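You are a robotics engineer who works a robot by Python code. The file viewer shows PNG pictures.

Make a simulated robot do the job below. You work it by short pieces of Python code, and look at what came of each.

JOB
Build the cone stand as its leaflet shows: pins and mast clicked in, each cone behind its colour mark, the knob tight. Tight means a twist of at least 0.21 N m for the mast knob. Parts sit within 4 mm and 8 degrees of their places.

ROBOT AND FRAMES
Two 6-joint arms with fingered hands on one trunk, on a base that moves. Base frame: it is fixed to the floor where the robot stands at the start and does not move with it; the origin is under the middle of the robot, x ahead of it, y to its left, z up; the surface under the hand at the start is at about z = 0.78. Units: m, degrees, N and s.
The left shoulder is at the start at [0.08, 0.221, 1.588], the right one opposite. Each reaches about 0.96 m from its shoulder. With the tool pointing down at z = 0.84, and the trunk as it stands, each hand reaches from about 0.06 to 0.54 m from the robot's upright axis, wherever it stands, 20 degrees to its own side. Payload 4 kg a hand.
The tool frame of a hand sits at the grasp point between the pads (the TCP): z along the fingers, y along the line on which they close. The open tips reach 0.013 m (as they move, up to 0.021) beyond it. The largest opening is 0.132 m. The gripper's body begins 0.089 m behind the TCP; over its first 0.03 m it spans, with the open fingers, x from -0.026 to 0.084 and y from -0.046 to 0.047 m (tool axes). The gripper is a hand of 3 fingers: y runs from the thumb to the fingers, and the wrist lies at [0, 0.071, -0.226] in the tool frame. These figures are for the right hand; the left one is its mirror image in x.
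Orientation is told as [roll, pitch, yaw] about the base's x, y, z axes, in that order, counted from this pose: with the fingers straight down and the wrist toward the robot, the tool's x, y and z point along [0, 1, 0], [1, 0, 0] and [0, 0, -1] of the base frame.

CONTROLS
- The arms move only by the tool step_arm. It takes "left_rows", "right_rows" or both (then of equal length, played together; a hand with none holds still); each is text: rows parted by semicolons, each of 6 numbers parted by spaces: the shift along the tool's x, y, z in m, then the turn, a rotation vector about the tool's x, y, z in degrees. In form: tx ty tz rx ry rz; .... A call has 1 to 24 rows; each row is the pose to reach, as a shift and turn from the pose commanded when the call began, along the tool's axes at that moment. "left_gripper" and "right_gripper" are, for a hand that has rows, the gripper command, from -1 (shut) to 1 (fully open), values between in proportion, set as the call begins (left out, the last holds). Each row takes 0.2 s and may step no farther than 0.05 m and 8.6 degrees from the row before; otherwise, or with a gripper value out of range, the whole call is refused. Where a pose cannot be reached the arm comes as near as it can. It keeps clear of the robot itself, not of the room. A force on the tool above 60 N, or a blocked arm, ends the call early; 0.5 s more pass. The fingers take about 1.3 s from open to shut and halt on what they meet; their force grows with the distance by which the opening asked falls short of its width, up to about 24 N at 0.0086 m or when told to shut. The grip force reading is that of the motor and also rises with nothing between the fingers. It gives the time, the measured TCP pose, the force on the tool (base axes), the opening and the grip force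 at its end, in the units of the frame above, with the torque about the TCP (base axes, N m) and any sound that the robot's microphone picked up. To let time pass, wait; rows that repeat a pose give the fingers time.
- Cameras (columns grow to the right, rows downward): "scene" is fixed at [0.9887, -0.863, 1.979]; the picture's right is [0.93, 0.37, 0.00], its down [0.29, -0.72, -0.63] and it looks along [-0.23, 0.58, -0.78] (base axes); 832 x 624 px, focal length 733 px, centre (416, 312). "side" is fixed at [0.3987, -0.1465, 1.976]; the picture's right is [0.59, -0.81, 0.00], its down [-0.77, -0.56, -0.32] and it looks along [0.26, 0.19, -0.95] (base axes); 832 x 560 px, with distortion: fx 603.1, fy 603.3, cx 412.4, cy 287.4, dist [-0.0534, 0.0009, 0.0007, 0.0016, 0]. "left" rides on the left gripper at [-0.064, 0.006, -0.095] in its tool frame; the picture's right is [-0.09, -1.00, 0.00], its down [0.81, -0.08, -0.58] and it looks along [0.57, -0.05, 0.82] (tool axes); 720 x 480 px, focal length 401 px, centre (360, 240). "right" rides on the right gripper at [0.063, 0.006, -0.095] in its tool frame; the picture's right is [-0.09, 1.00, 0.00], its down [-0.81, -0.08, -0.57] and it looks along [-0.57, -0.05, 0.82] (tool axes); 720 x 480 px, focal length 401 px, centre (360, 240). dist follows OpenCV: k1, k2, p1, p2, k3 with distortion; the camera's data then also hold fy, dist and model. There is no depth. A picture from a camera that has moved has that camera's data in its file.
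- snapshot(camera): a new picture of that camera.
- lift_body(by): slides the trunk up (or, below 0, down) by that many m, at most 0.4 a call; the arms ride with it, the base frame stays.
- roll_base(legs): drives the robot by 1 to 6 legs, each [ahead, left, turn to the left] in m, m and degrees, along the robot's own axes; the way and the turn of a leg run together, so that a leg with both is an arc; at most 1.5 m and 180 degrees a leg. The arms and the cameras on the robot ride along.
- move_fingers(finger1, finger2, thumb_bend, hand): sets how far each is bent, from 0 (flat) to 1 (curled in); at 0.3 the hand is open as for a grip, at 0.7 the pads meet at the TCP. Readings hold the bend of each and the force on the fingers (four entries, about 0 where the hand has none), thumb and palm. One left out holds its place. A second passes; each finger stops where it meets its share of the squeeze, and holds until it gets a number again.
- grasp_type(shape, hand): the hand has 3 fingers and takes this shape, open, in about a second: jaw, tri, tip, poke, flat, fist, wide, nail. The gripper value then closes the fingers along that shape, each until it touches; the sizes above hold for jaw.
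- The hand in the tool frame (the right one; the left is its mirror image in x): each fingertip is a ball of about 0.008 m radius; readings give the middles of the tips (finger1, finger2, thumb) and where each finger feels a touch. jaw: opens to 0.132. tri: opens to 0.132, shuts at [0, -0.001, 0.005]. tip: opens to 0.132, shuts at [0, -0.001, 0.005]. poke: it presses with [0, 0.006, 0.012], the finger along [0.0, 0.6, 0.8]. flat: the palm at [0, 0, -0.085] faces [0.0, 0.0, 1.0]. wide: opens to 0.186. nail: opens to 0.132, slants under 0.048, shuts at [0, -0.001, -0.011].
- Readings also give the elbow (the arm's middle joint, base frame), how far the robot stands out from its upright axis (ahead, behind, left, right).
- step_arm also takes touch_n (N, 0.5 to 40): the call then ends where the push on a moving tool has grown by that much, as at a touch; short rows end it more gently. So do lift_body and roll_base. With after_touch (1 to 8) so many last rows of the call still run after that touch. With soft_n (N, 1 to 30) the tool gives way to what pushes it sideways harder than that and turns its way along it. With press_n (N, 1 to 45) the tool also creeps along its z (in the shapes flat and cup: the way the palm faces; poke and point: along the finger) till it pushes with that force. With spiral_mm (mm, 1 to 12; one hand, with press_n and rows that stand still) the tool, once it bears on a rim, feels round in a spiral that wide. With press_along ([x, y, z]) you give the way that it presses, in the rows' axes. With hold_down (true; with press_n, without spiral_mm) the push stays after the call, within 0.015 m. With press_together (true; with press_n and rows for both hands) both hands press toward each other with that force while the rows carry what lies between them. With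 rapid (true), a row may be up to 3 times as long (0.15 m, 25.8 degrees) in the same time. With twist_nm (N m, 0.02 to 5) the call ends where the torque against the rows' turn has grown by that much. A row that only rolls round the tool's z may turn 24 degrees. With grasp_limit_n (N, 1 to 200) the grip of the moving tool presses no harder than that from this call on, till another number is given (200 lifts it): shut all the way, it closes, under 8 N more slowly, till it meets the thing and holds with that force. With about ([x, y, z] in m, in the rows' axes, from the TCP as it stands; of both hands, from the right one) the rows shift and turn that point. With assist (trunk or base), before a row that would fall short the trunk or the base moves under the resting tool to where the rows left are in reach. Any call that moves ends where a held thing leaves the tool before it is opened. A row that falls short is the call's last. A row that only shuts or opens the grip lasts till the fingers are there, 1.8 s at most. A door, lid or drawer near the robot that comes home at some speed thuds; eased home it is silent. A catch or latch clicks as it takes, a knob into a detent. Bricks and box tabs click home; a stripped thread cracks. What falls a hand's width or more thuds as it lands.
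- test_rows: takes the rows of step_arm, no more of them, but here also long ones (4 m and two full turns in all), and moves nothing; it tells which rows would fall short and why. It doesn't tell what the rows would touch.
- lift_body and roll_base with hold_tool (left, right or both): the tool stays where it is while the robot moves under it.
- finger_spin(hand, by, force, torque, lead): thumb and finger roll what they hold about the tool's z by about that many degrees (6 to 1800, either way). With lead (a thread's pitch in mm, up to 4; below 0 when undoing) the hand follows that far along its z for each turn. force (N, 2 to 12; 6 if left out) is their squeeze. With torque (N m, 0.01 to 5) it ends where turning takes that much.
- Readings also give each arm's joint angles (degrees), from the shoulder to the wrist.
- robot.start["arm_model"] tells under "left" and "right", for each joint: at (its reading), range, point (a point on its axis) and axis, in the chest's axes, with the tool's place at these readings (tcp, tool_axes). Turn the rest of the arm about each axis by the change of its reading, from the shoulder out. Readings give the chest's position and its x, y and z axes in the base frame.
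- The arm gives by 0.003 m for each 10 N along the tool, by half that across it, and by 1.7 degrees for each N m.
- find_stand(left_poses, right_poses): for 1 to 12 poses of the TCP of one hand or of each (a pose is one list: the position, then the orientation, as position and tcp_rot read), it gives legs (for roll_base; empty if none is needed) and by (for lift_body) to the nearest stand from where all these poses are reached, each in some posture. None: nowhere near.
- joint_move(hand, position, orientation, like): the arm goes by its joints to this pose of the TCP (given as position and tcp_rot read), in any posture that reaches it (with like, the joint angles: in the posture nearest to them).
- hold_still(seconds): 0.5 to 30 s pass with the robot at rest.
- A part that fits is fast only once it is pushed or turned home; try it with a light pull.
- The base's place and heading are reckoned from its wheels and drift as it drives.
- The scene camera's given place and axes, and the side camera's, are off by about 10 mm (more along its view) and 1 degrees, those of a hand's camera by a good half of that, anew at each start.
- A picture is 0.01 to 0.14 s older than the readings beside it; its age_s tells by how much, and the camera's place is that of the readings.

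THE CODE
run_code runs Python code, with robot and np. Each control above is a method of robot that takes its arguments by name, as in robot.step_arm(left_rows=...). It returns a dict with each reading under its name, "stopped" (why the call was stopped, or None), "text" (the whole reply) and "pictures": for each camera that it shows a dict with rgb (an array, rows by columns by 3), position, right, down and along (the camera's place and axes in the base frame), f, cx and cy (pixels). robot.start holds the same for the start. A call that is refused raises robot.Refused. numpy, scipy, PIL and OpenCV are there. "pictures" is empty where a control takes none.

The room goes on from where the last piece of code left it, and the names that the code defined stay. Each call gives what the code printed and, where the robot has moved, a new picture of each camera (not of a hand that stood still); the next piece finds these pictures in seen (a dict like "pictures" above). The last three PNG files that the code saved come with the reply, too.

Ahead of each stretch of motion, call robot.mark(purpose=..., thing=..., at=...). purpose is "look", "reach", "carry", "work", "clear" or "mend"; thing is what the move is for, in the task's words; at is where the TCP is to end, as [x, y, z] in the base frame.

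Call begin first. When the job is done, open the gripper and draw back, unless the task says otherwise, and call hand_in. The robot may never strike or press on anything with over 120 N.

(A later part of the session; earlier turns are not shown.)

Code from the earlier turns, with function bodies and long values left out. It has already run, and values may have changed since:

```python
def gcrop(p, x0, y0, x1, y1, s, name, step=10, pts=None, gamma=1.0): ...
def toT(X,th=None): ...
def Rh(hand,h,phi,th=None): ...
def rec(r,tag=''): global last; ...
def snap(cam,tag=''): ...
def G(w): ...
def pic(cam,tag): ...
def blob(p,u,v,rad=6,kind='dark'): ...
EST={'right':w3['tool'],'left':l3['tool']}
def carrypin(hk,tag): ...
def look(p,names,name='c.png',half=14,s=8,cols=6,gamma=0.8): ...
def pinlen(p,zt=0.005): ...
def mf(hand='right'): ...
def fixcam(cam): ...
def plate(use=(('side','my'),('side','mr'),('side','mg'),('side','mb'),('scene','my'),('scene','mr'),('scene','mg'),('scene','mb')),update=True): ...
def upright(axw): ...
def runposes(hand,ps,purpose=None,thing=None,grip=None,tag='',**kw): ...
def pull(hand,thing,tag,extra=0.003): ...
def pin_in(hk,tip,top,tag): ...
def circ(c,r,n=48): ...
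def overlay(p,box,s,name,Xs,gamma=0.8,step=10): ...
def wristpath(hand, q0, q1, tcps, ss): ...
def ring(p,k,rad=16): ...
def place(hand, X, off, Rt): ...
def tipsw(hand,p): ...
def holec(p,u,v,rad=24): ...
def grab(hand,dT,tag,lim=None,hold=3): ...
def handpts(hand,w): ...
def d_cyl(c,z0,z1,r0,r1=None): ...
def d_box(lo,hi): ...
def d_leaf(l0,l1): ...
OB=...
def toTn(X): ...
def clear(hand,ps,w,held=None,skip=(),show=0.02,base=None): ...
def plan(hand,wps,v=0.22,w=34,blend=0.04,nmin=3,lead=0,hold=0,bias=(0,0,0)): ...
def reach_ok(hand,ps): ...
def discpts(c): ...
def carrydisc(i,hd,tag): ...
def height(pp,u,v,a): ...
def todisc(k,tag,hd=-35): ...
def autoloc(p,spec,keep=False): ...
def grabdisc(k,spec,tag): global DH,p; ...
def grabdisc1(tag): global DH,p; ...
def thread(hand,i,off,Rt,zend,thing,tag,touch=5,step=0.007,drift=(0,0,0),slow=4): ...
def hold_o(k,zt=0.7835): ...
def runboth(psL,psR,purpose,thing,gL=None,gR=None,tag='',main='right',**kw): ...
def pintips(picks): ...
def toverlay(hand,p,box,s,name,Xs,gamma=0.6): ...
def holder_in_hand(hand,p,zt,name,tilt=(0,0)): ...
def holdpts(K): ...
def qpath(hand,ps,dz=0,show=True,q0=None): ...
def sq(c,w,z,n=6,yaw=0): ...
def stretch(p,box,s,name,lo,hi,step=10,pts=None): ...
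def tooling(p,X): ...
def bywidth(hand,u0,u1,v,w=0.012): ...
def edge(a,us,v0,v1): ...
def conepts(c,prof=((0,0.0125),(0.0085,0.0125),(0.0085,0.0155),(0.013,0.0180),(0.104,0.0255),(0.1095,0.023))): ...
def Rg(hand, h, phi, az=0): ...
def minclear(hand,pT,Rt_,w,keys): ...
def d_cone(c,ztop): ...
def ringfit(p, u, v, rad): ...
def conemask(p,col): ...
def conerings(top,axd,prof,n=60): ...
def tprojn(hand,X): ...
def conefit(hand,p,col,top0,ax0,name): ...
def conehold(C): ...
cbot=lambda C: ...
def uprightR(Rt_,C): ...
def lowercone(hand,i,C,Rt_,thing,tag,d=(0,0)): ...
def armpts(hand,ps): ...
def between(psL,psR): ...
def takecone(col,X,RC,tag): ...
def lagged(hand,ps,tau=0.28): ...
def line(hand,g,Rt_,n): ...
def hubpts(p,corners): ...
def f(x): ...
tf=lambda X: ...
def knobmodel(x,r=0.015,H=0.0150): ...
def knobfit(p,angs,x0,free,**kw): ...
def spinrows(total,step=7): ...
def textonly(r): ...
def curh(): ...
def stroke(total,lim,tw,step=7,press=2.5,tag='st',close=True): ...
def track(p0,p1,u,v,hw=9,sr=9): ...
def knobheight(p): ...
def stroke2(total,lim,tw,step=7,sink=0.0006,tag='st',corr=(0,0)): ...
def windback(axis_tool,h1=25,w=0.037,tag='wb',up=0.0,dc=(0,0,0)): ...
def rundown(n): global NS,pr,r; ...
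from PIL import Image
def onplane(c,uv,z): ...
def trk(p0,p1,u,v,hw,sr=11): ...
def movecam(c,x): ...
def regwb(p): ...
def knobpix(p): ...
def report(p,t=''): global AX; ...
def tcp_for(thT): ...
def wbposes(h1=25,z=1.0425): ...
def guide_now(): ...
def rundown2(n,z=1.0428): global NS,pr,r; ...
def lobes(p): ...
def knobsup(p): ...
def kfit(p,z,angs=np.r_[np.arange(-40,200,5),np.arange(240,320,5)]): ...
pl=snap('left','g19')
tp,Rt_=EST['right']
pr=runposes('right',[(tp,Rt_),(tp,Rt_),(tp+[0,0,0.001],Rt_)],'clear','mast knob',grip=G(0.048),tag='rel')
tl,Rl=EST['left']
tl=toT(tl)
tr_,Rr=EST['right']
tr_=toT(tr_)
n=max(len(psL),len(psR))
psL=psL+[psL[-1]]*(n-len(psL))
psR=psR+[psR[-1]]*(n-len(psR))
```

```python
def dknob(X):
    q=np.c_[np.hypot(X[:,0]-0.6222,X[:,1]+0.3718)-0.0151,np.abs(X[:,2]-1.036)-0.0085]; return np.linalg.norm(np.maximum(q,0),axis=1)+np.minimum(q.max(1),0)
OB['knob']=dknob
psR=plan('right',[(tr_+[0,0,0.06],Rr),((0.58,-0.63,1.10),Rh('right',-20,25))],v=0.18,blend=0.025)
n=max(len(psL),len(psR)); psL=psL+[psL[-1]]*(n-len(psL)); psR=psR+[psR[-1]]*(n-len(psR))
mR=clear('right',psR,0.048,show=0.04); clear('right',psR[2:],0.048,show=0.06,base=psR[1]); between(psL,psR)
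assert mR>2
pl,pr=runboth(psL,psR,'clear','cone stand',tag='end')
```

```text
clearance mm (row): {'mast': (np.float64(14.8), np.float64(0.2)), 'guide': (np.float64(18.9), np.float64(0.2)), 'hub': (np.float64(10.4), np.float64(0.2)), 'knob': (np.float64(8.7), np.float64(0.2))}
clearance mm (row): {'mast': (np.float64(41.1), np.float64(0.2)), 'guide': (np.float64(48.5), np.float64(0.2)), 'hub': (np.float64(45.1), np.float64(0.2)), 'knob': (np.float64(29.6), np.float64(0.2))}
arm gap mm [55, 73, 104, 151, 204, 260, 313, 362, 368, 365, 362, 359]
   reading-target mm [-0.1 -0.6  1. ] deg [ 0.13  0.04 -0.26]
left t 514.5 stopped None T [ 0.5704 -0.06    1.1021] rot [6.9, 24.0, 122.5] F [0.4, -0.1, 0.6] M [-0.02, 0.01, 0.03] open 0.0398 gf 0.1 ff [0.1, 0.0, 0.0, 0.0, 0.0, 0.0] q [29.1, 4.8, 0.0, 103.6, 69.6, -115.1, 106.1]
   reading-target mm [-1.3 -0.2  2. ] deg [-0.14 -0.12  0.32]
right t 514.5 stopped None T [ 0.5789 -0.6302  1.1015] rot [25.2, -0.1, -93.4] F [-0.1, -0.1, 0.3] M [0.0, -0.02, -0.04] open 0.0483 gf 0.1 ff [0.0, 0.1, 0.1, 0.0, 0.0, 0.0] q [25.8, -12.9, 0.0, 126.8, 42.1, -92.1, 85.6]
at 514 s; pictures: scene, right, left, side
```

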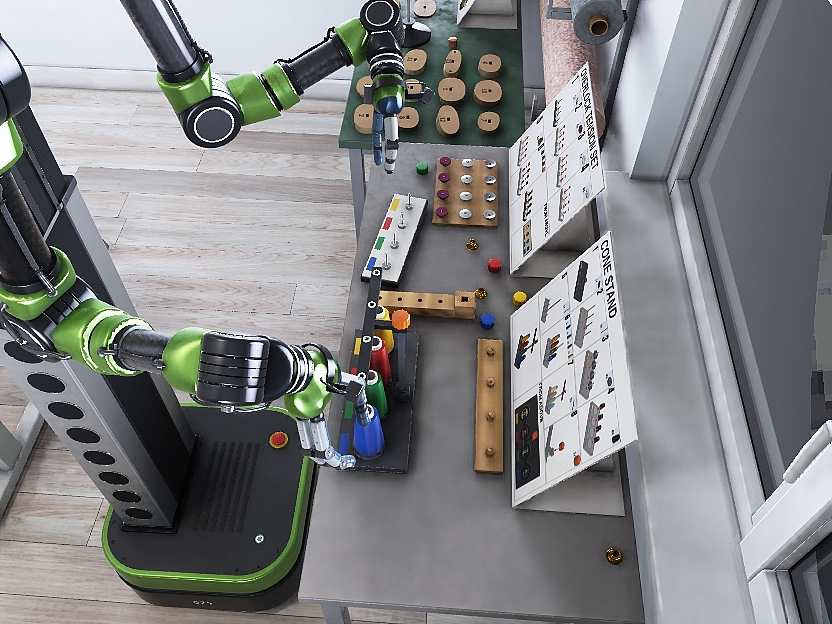

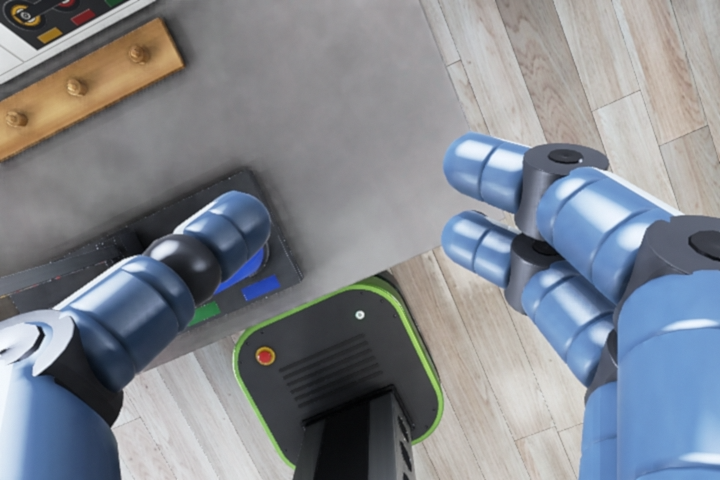

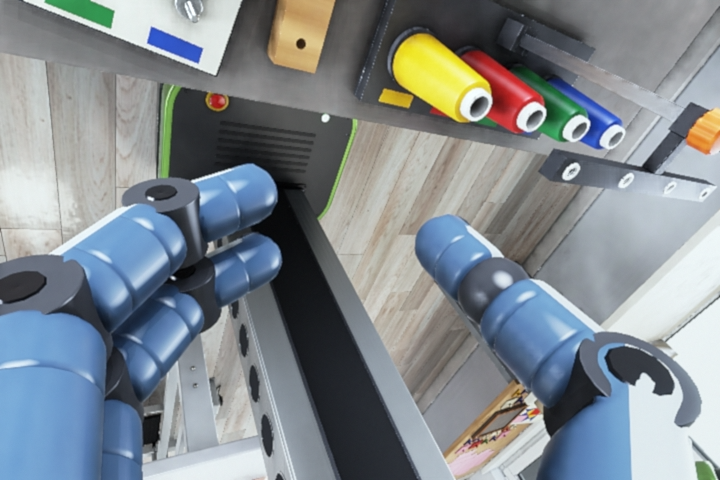

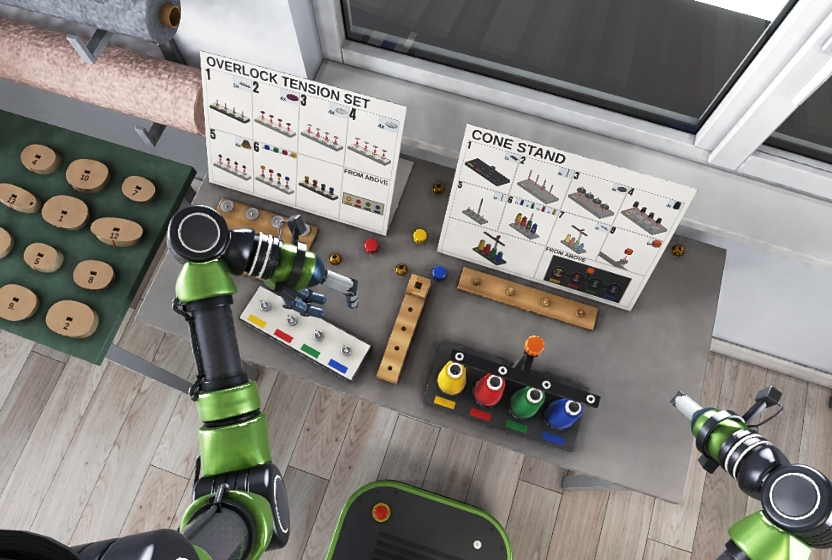

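```python
guide_now(); plate(use=(('side','my'),('side','mr'),('side','mg'),('side','mb')),update=False)
sd=fixcam('side')
for k,uv in zip(('yellow','red','green','blue'),[(455,370.3),(494.7,382.5),(534.5,395),(573.5,407.5)]):
    u=blob(sd,*blob(sd,*uv,9,'ring'),9,'ring'); print(k,np.round(onplane(sd,u,0.9165),4))
s0=robot.start['pictures']['side']['rgb']
a=Image.fromarray(s0).crop((170,110,730,480)).resize((1120,740),Image.LANCZOS); b=Image.fromarray(sd['rgb']).crop((170,110,730,480)).resize((1120,740),Image.LANCZOS)
Image.fromarray(np.vstack([np.array(a),np.array(b)])).save('final_compare.png')
gcrop(sd,410,200,680,460,4.5,'final_zoom.png',step=1000,gamma=0.8)
```

```text
[[ 0.5699 -0.2635]
 [ 0.5702 -0.3355]
 [ 0.5698 -0.4076]
 [ 0.57   -0.4797]]
bar angle 0.02 middle [ 0.57   -0.3716  1.0245]
plate shift mm [-0.1693  0.0708] deg -0.006728536430001043 res [ 0.   0.   0.1  0.  -0.2 -0.1 -0.   0. ]
yellow [ 0.5681 -0.2625  0.9165]
red [ 0.5696 -0.3366  0.9165]
green [ 0.5697 -0.4094  0.9165]
blue [ 0.569  -0.4778  0.9165]
at 514 s; pictures: final_compare.png, final_zoom.png
```

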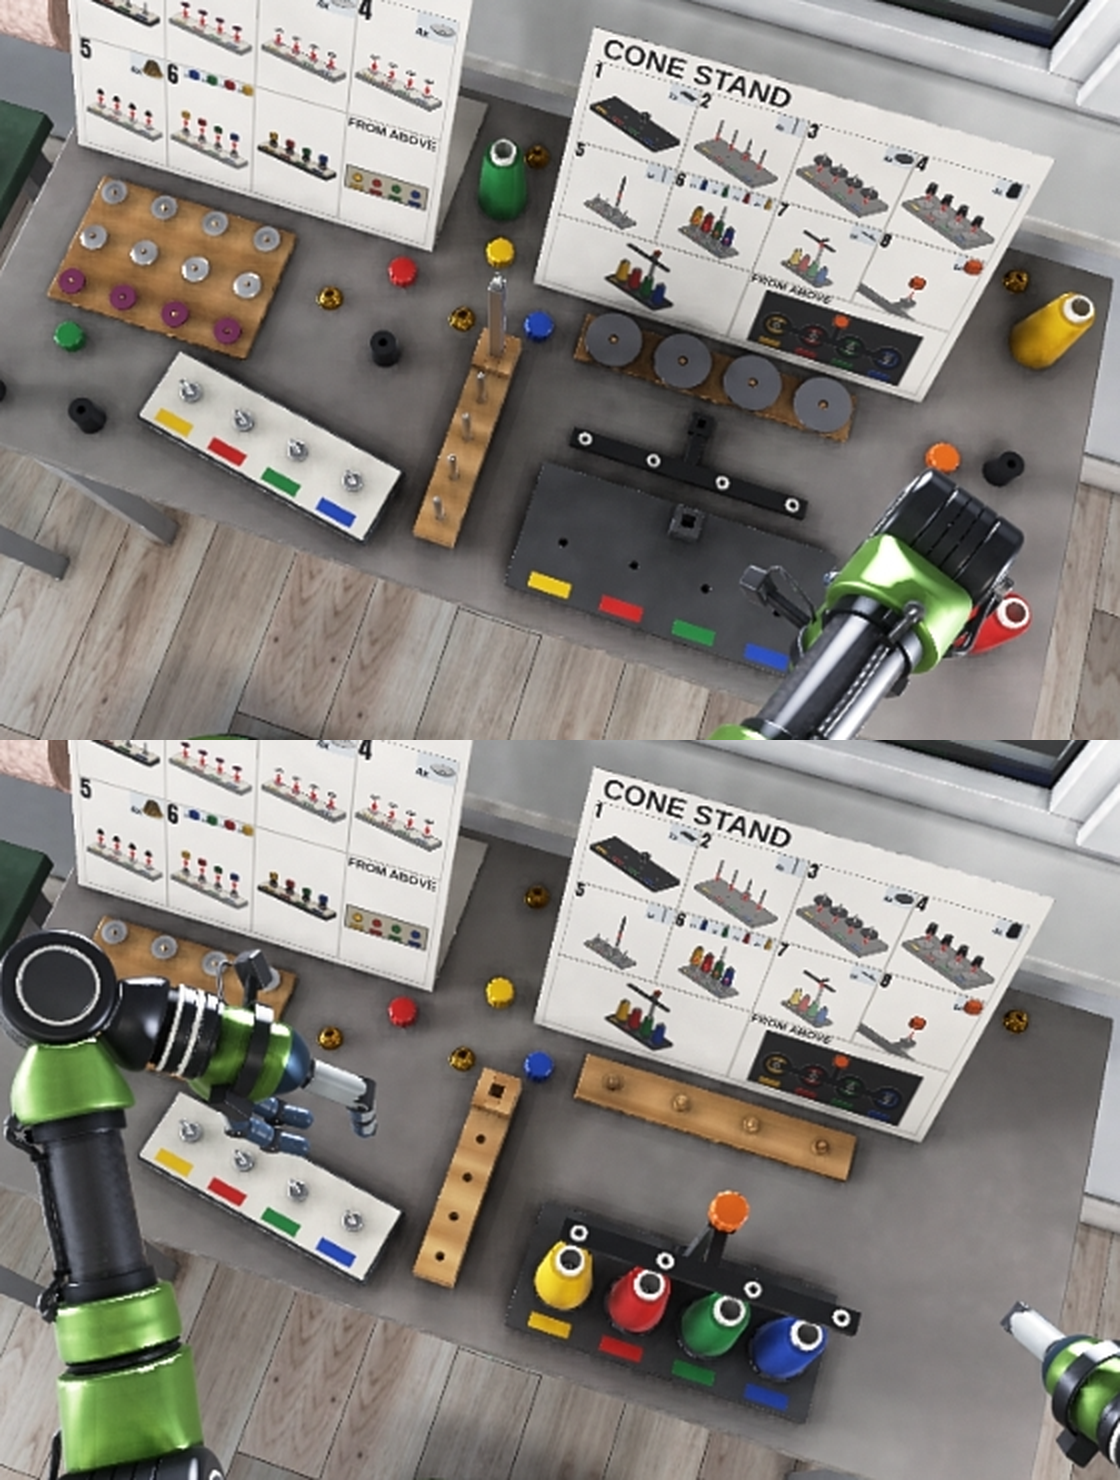

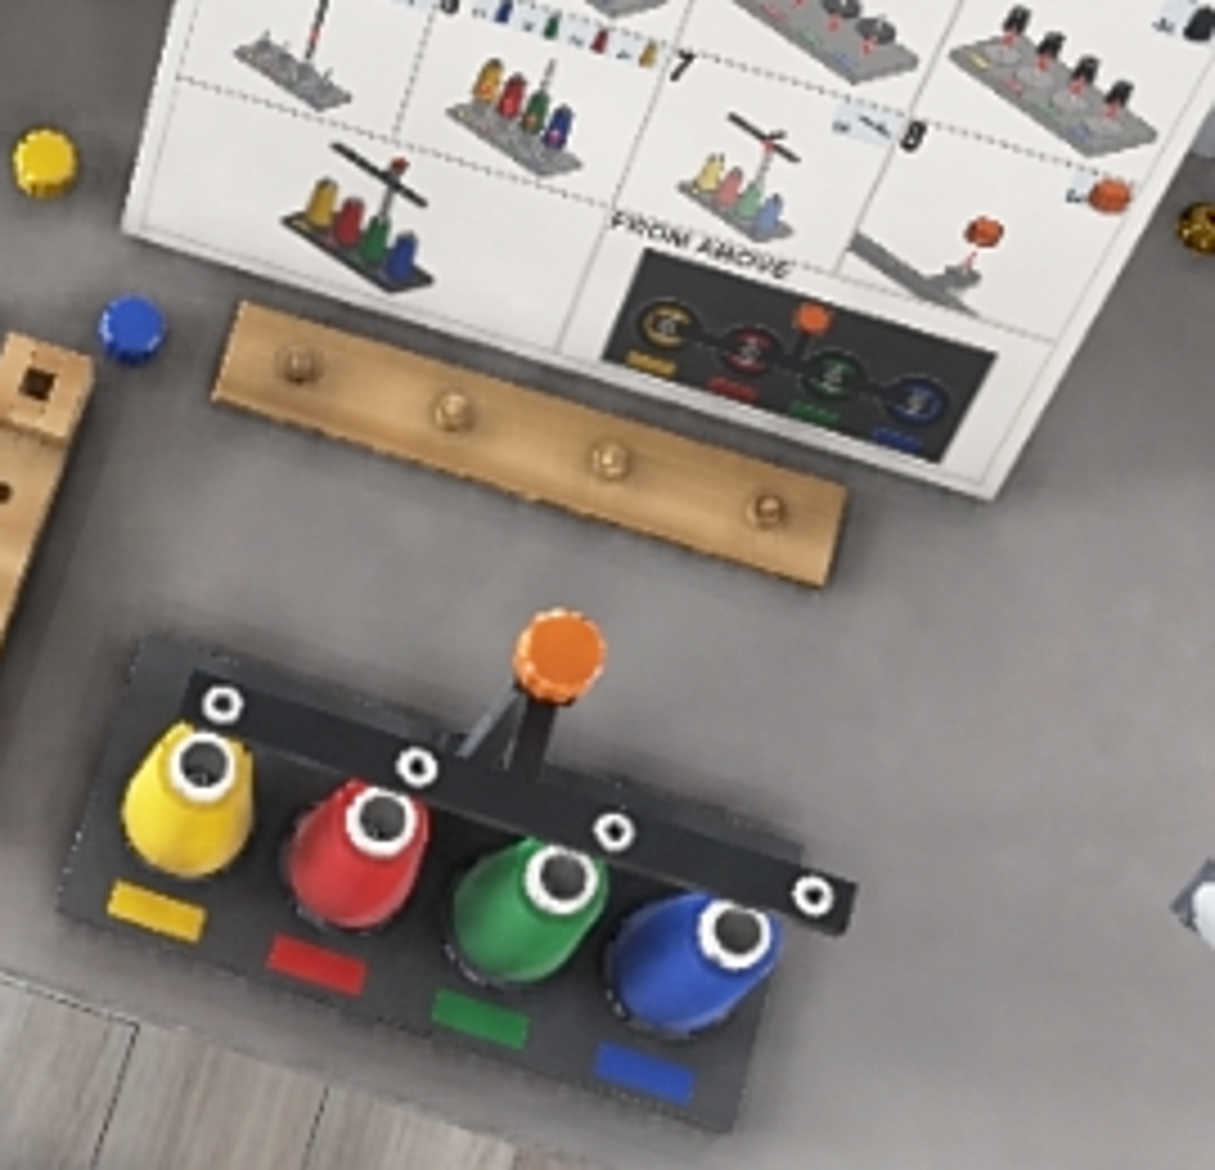

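Request:
hand_in()

```text
Handed in.
```

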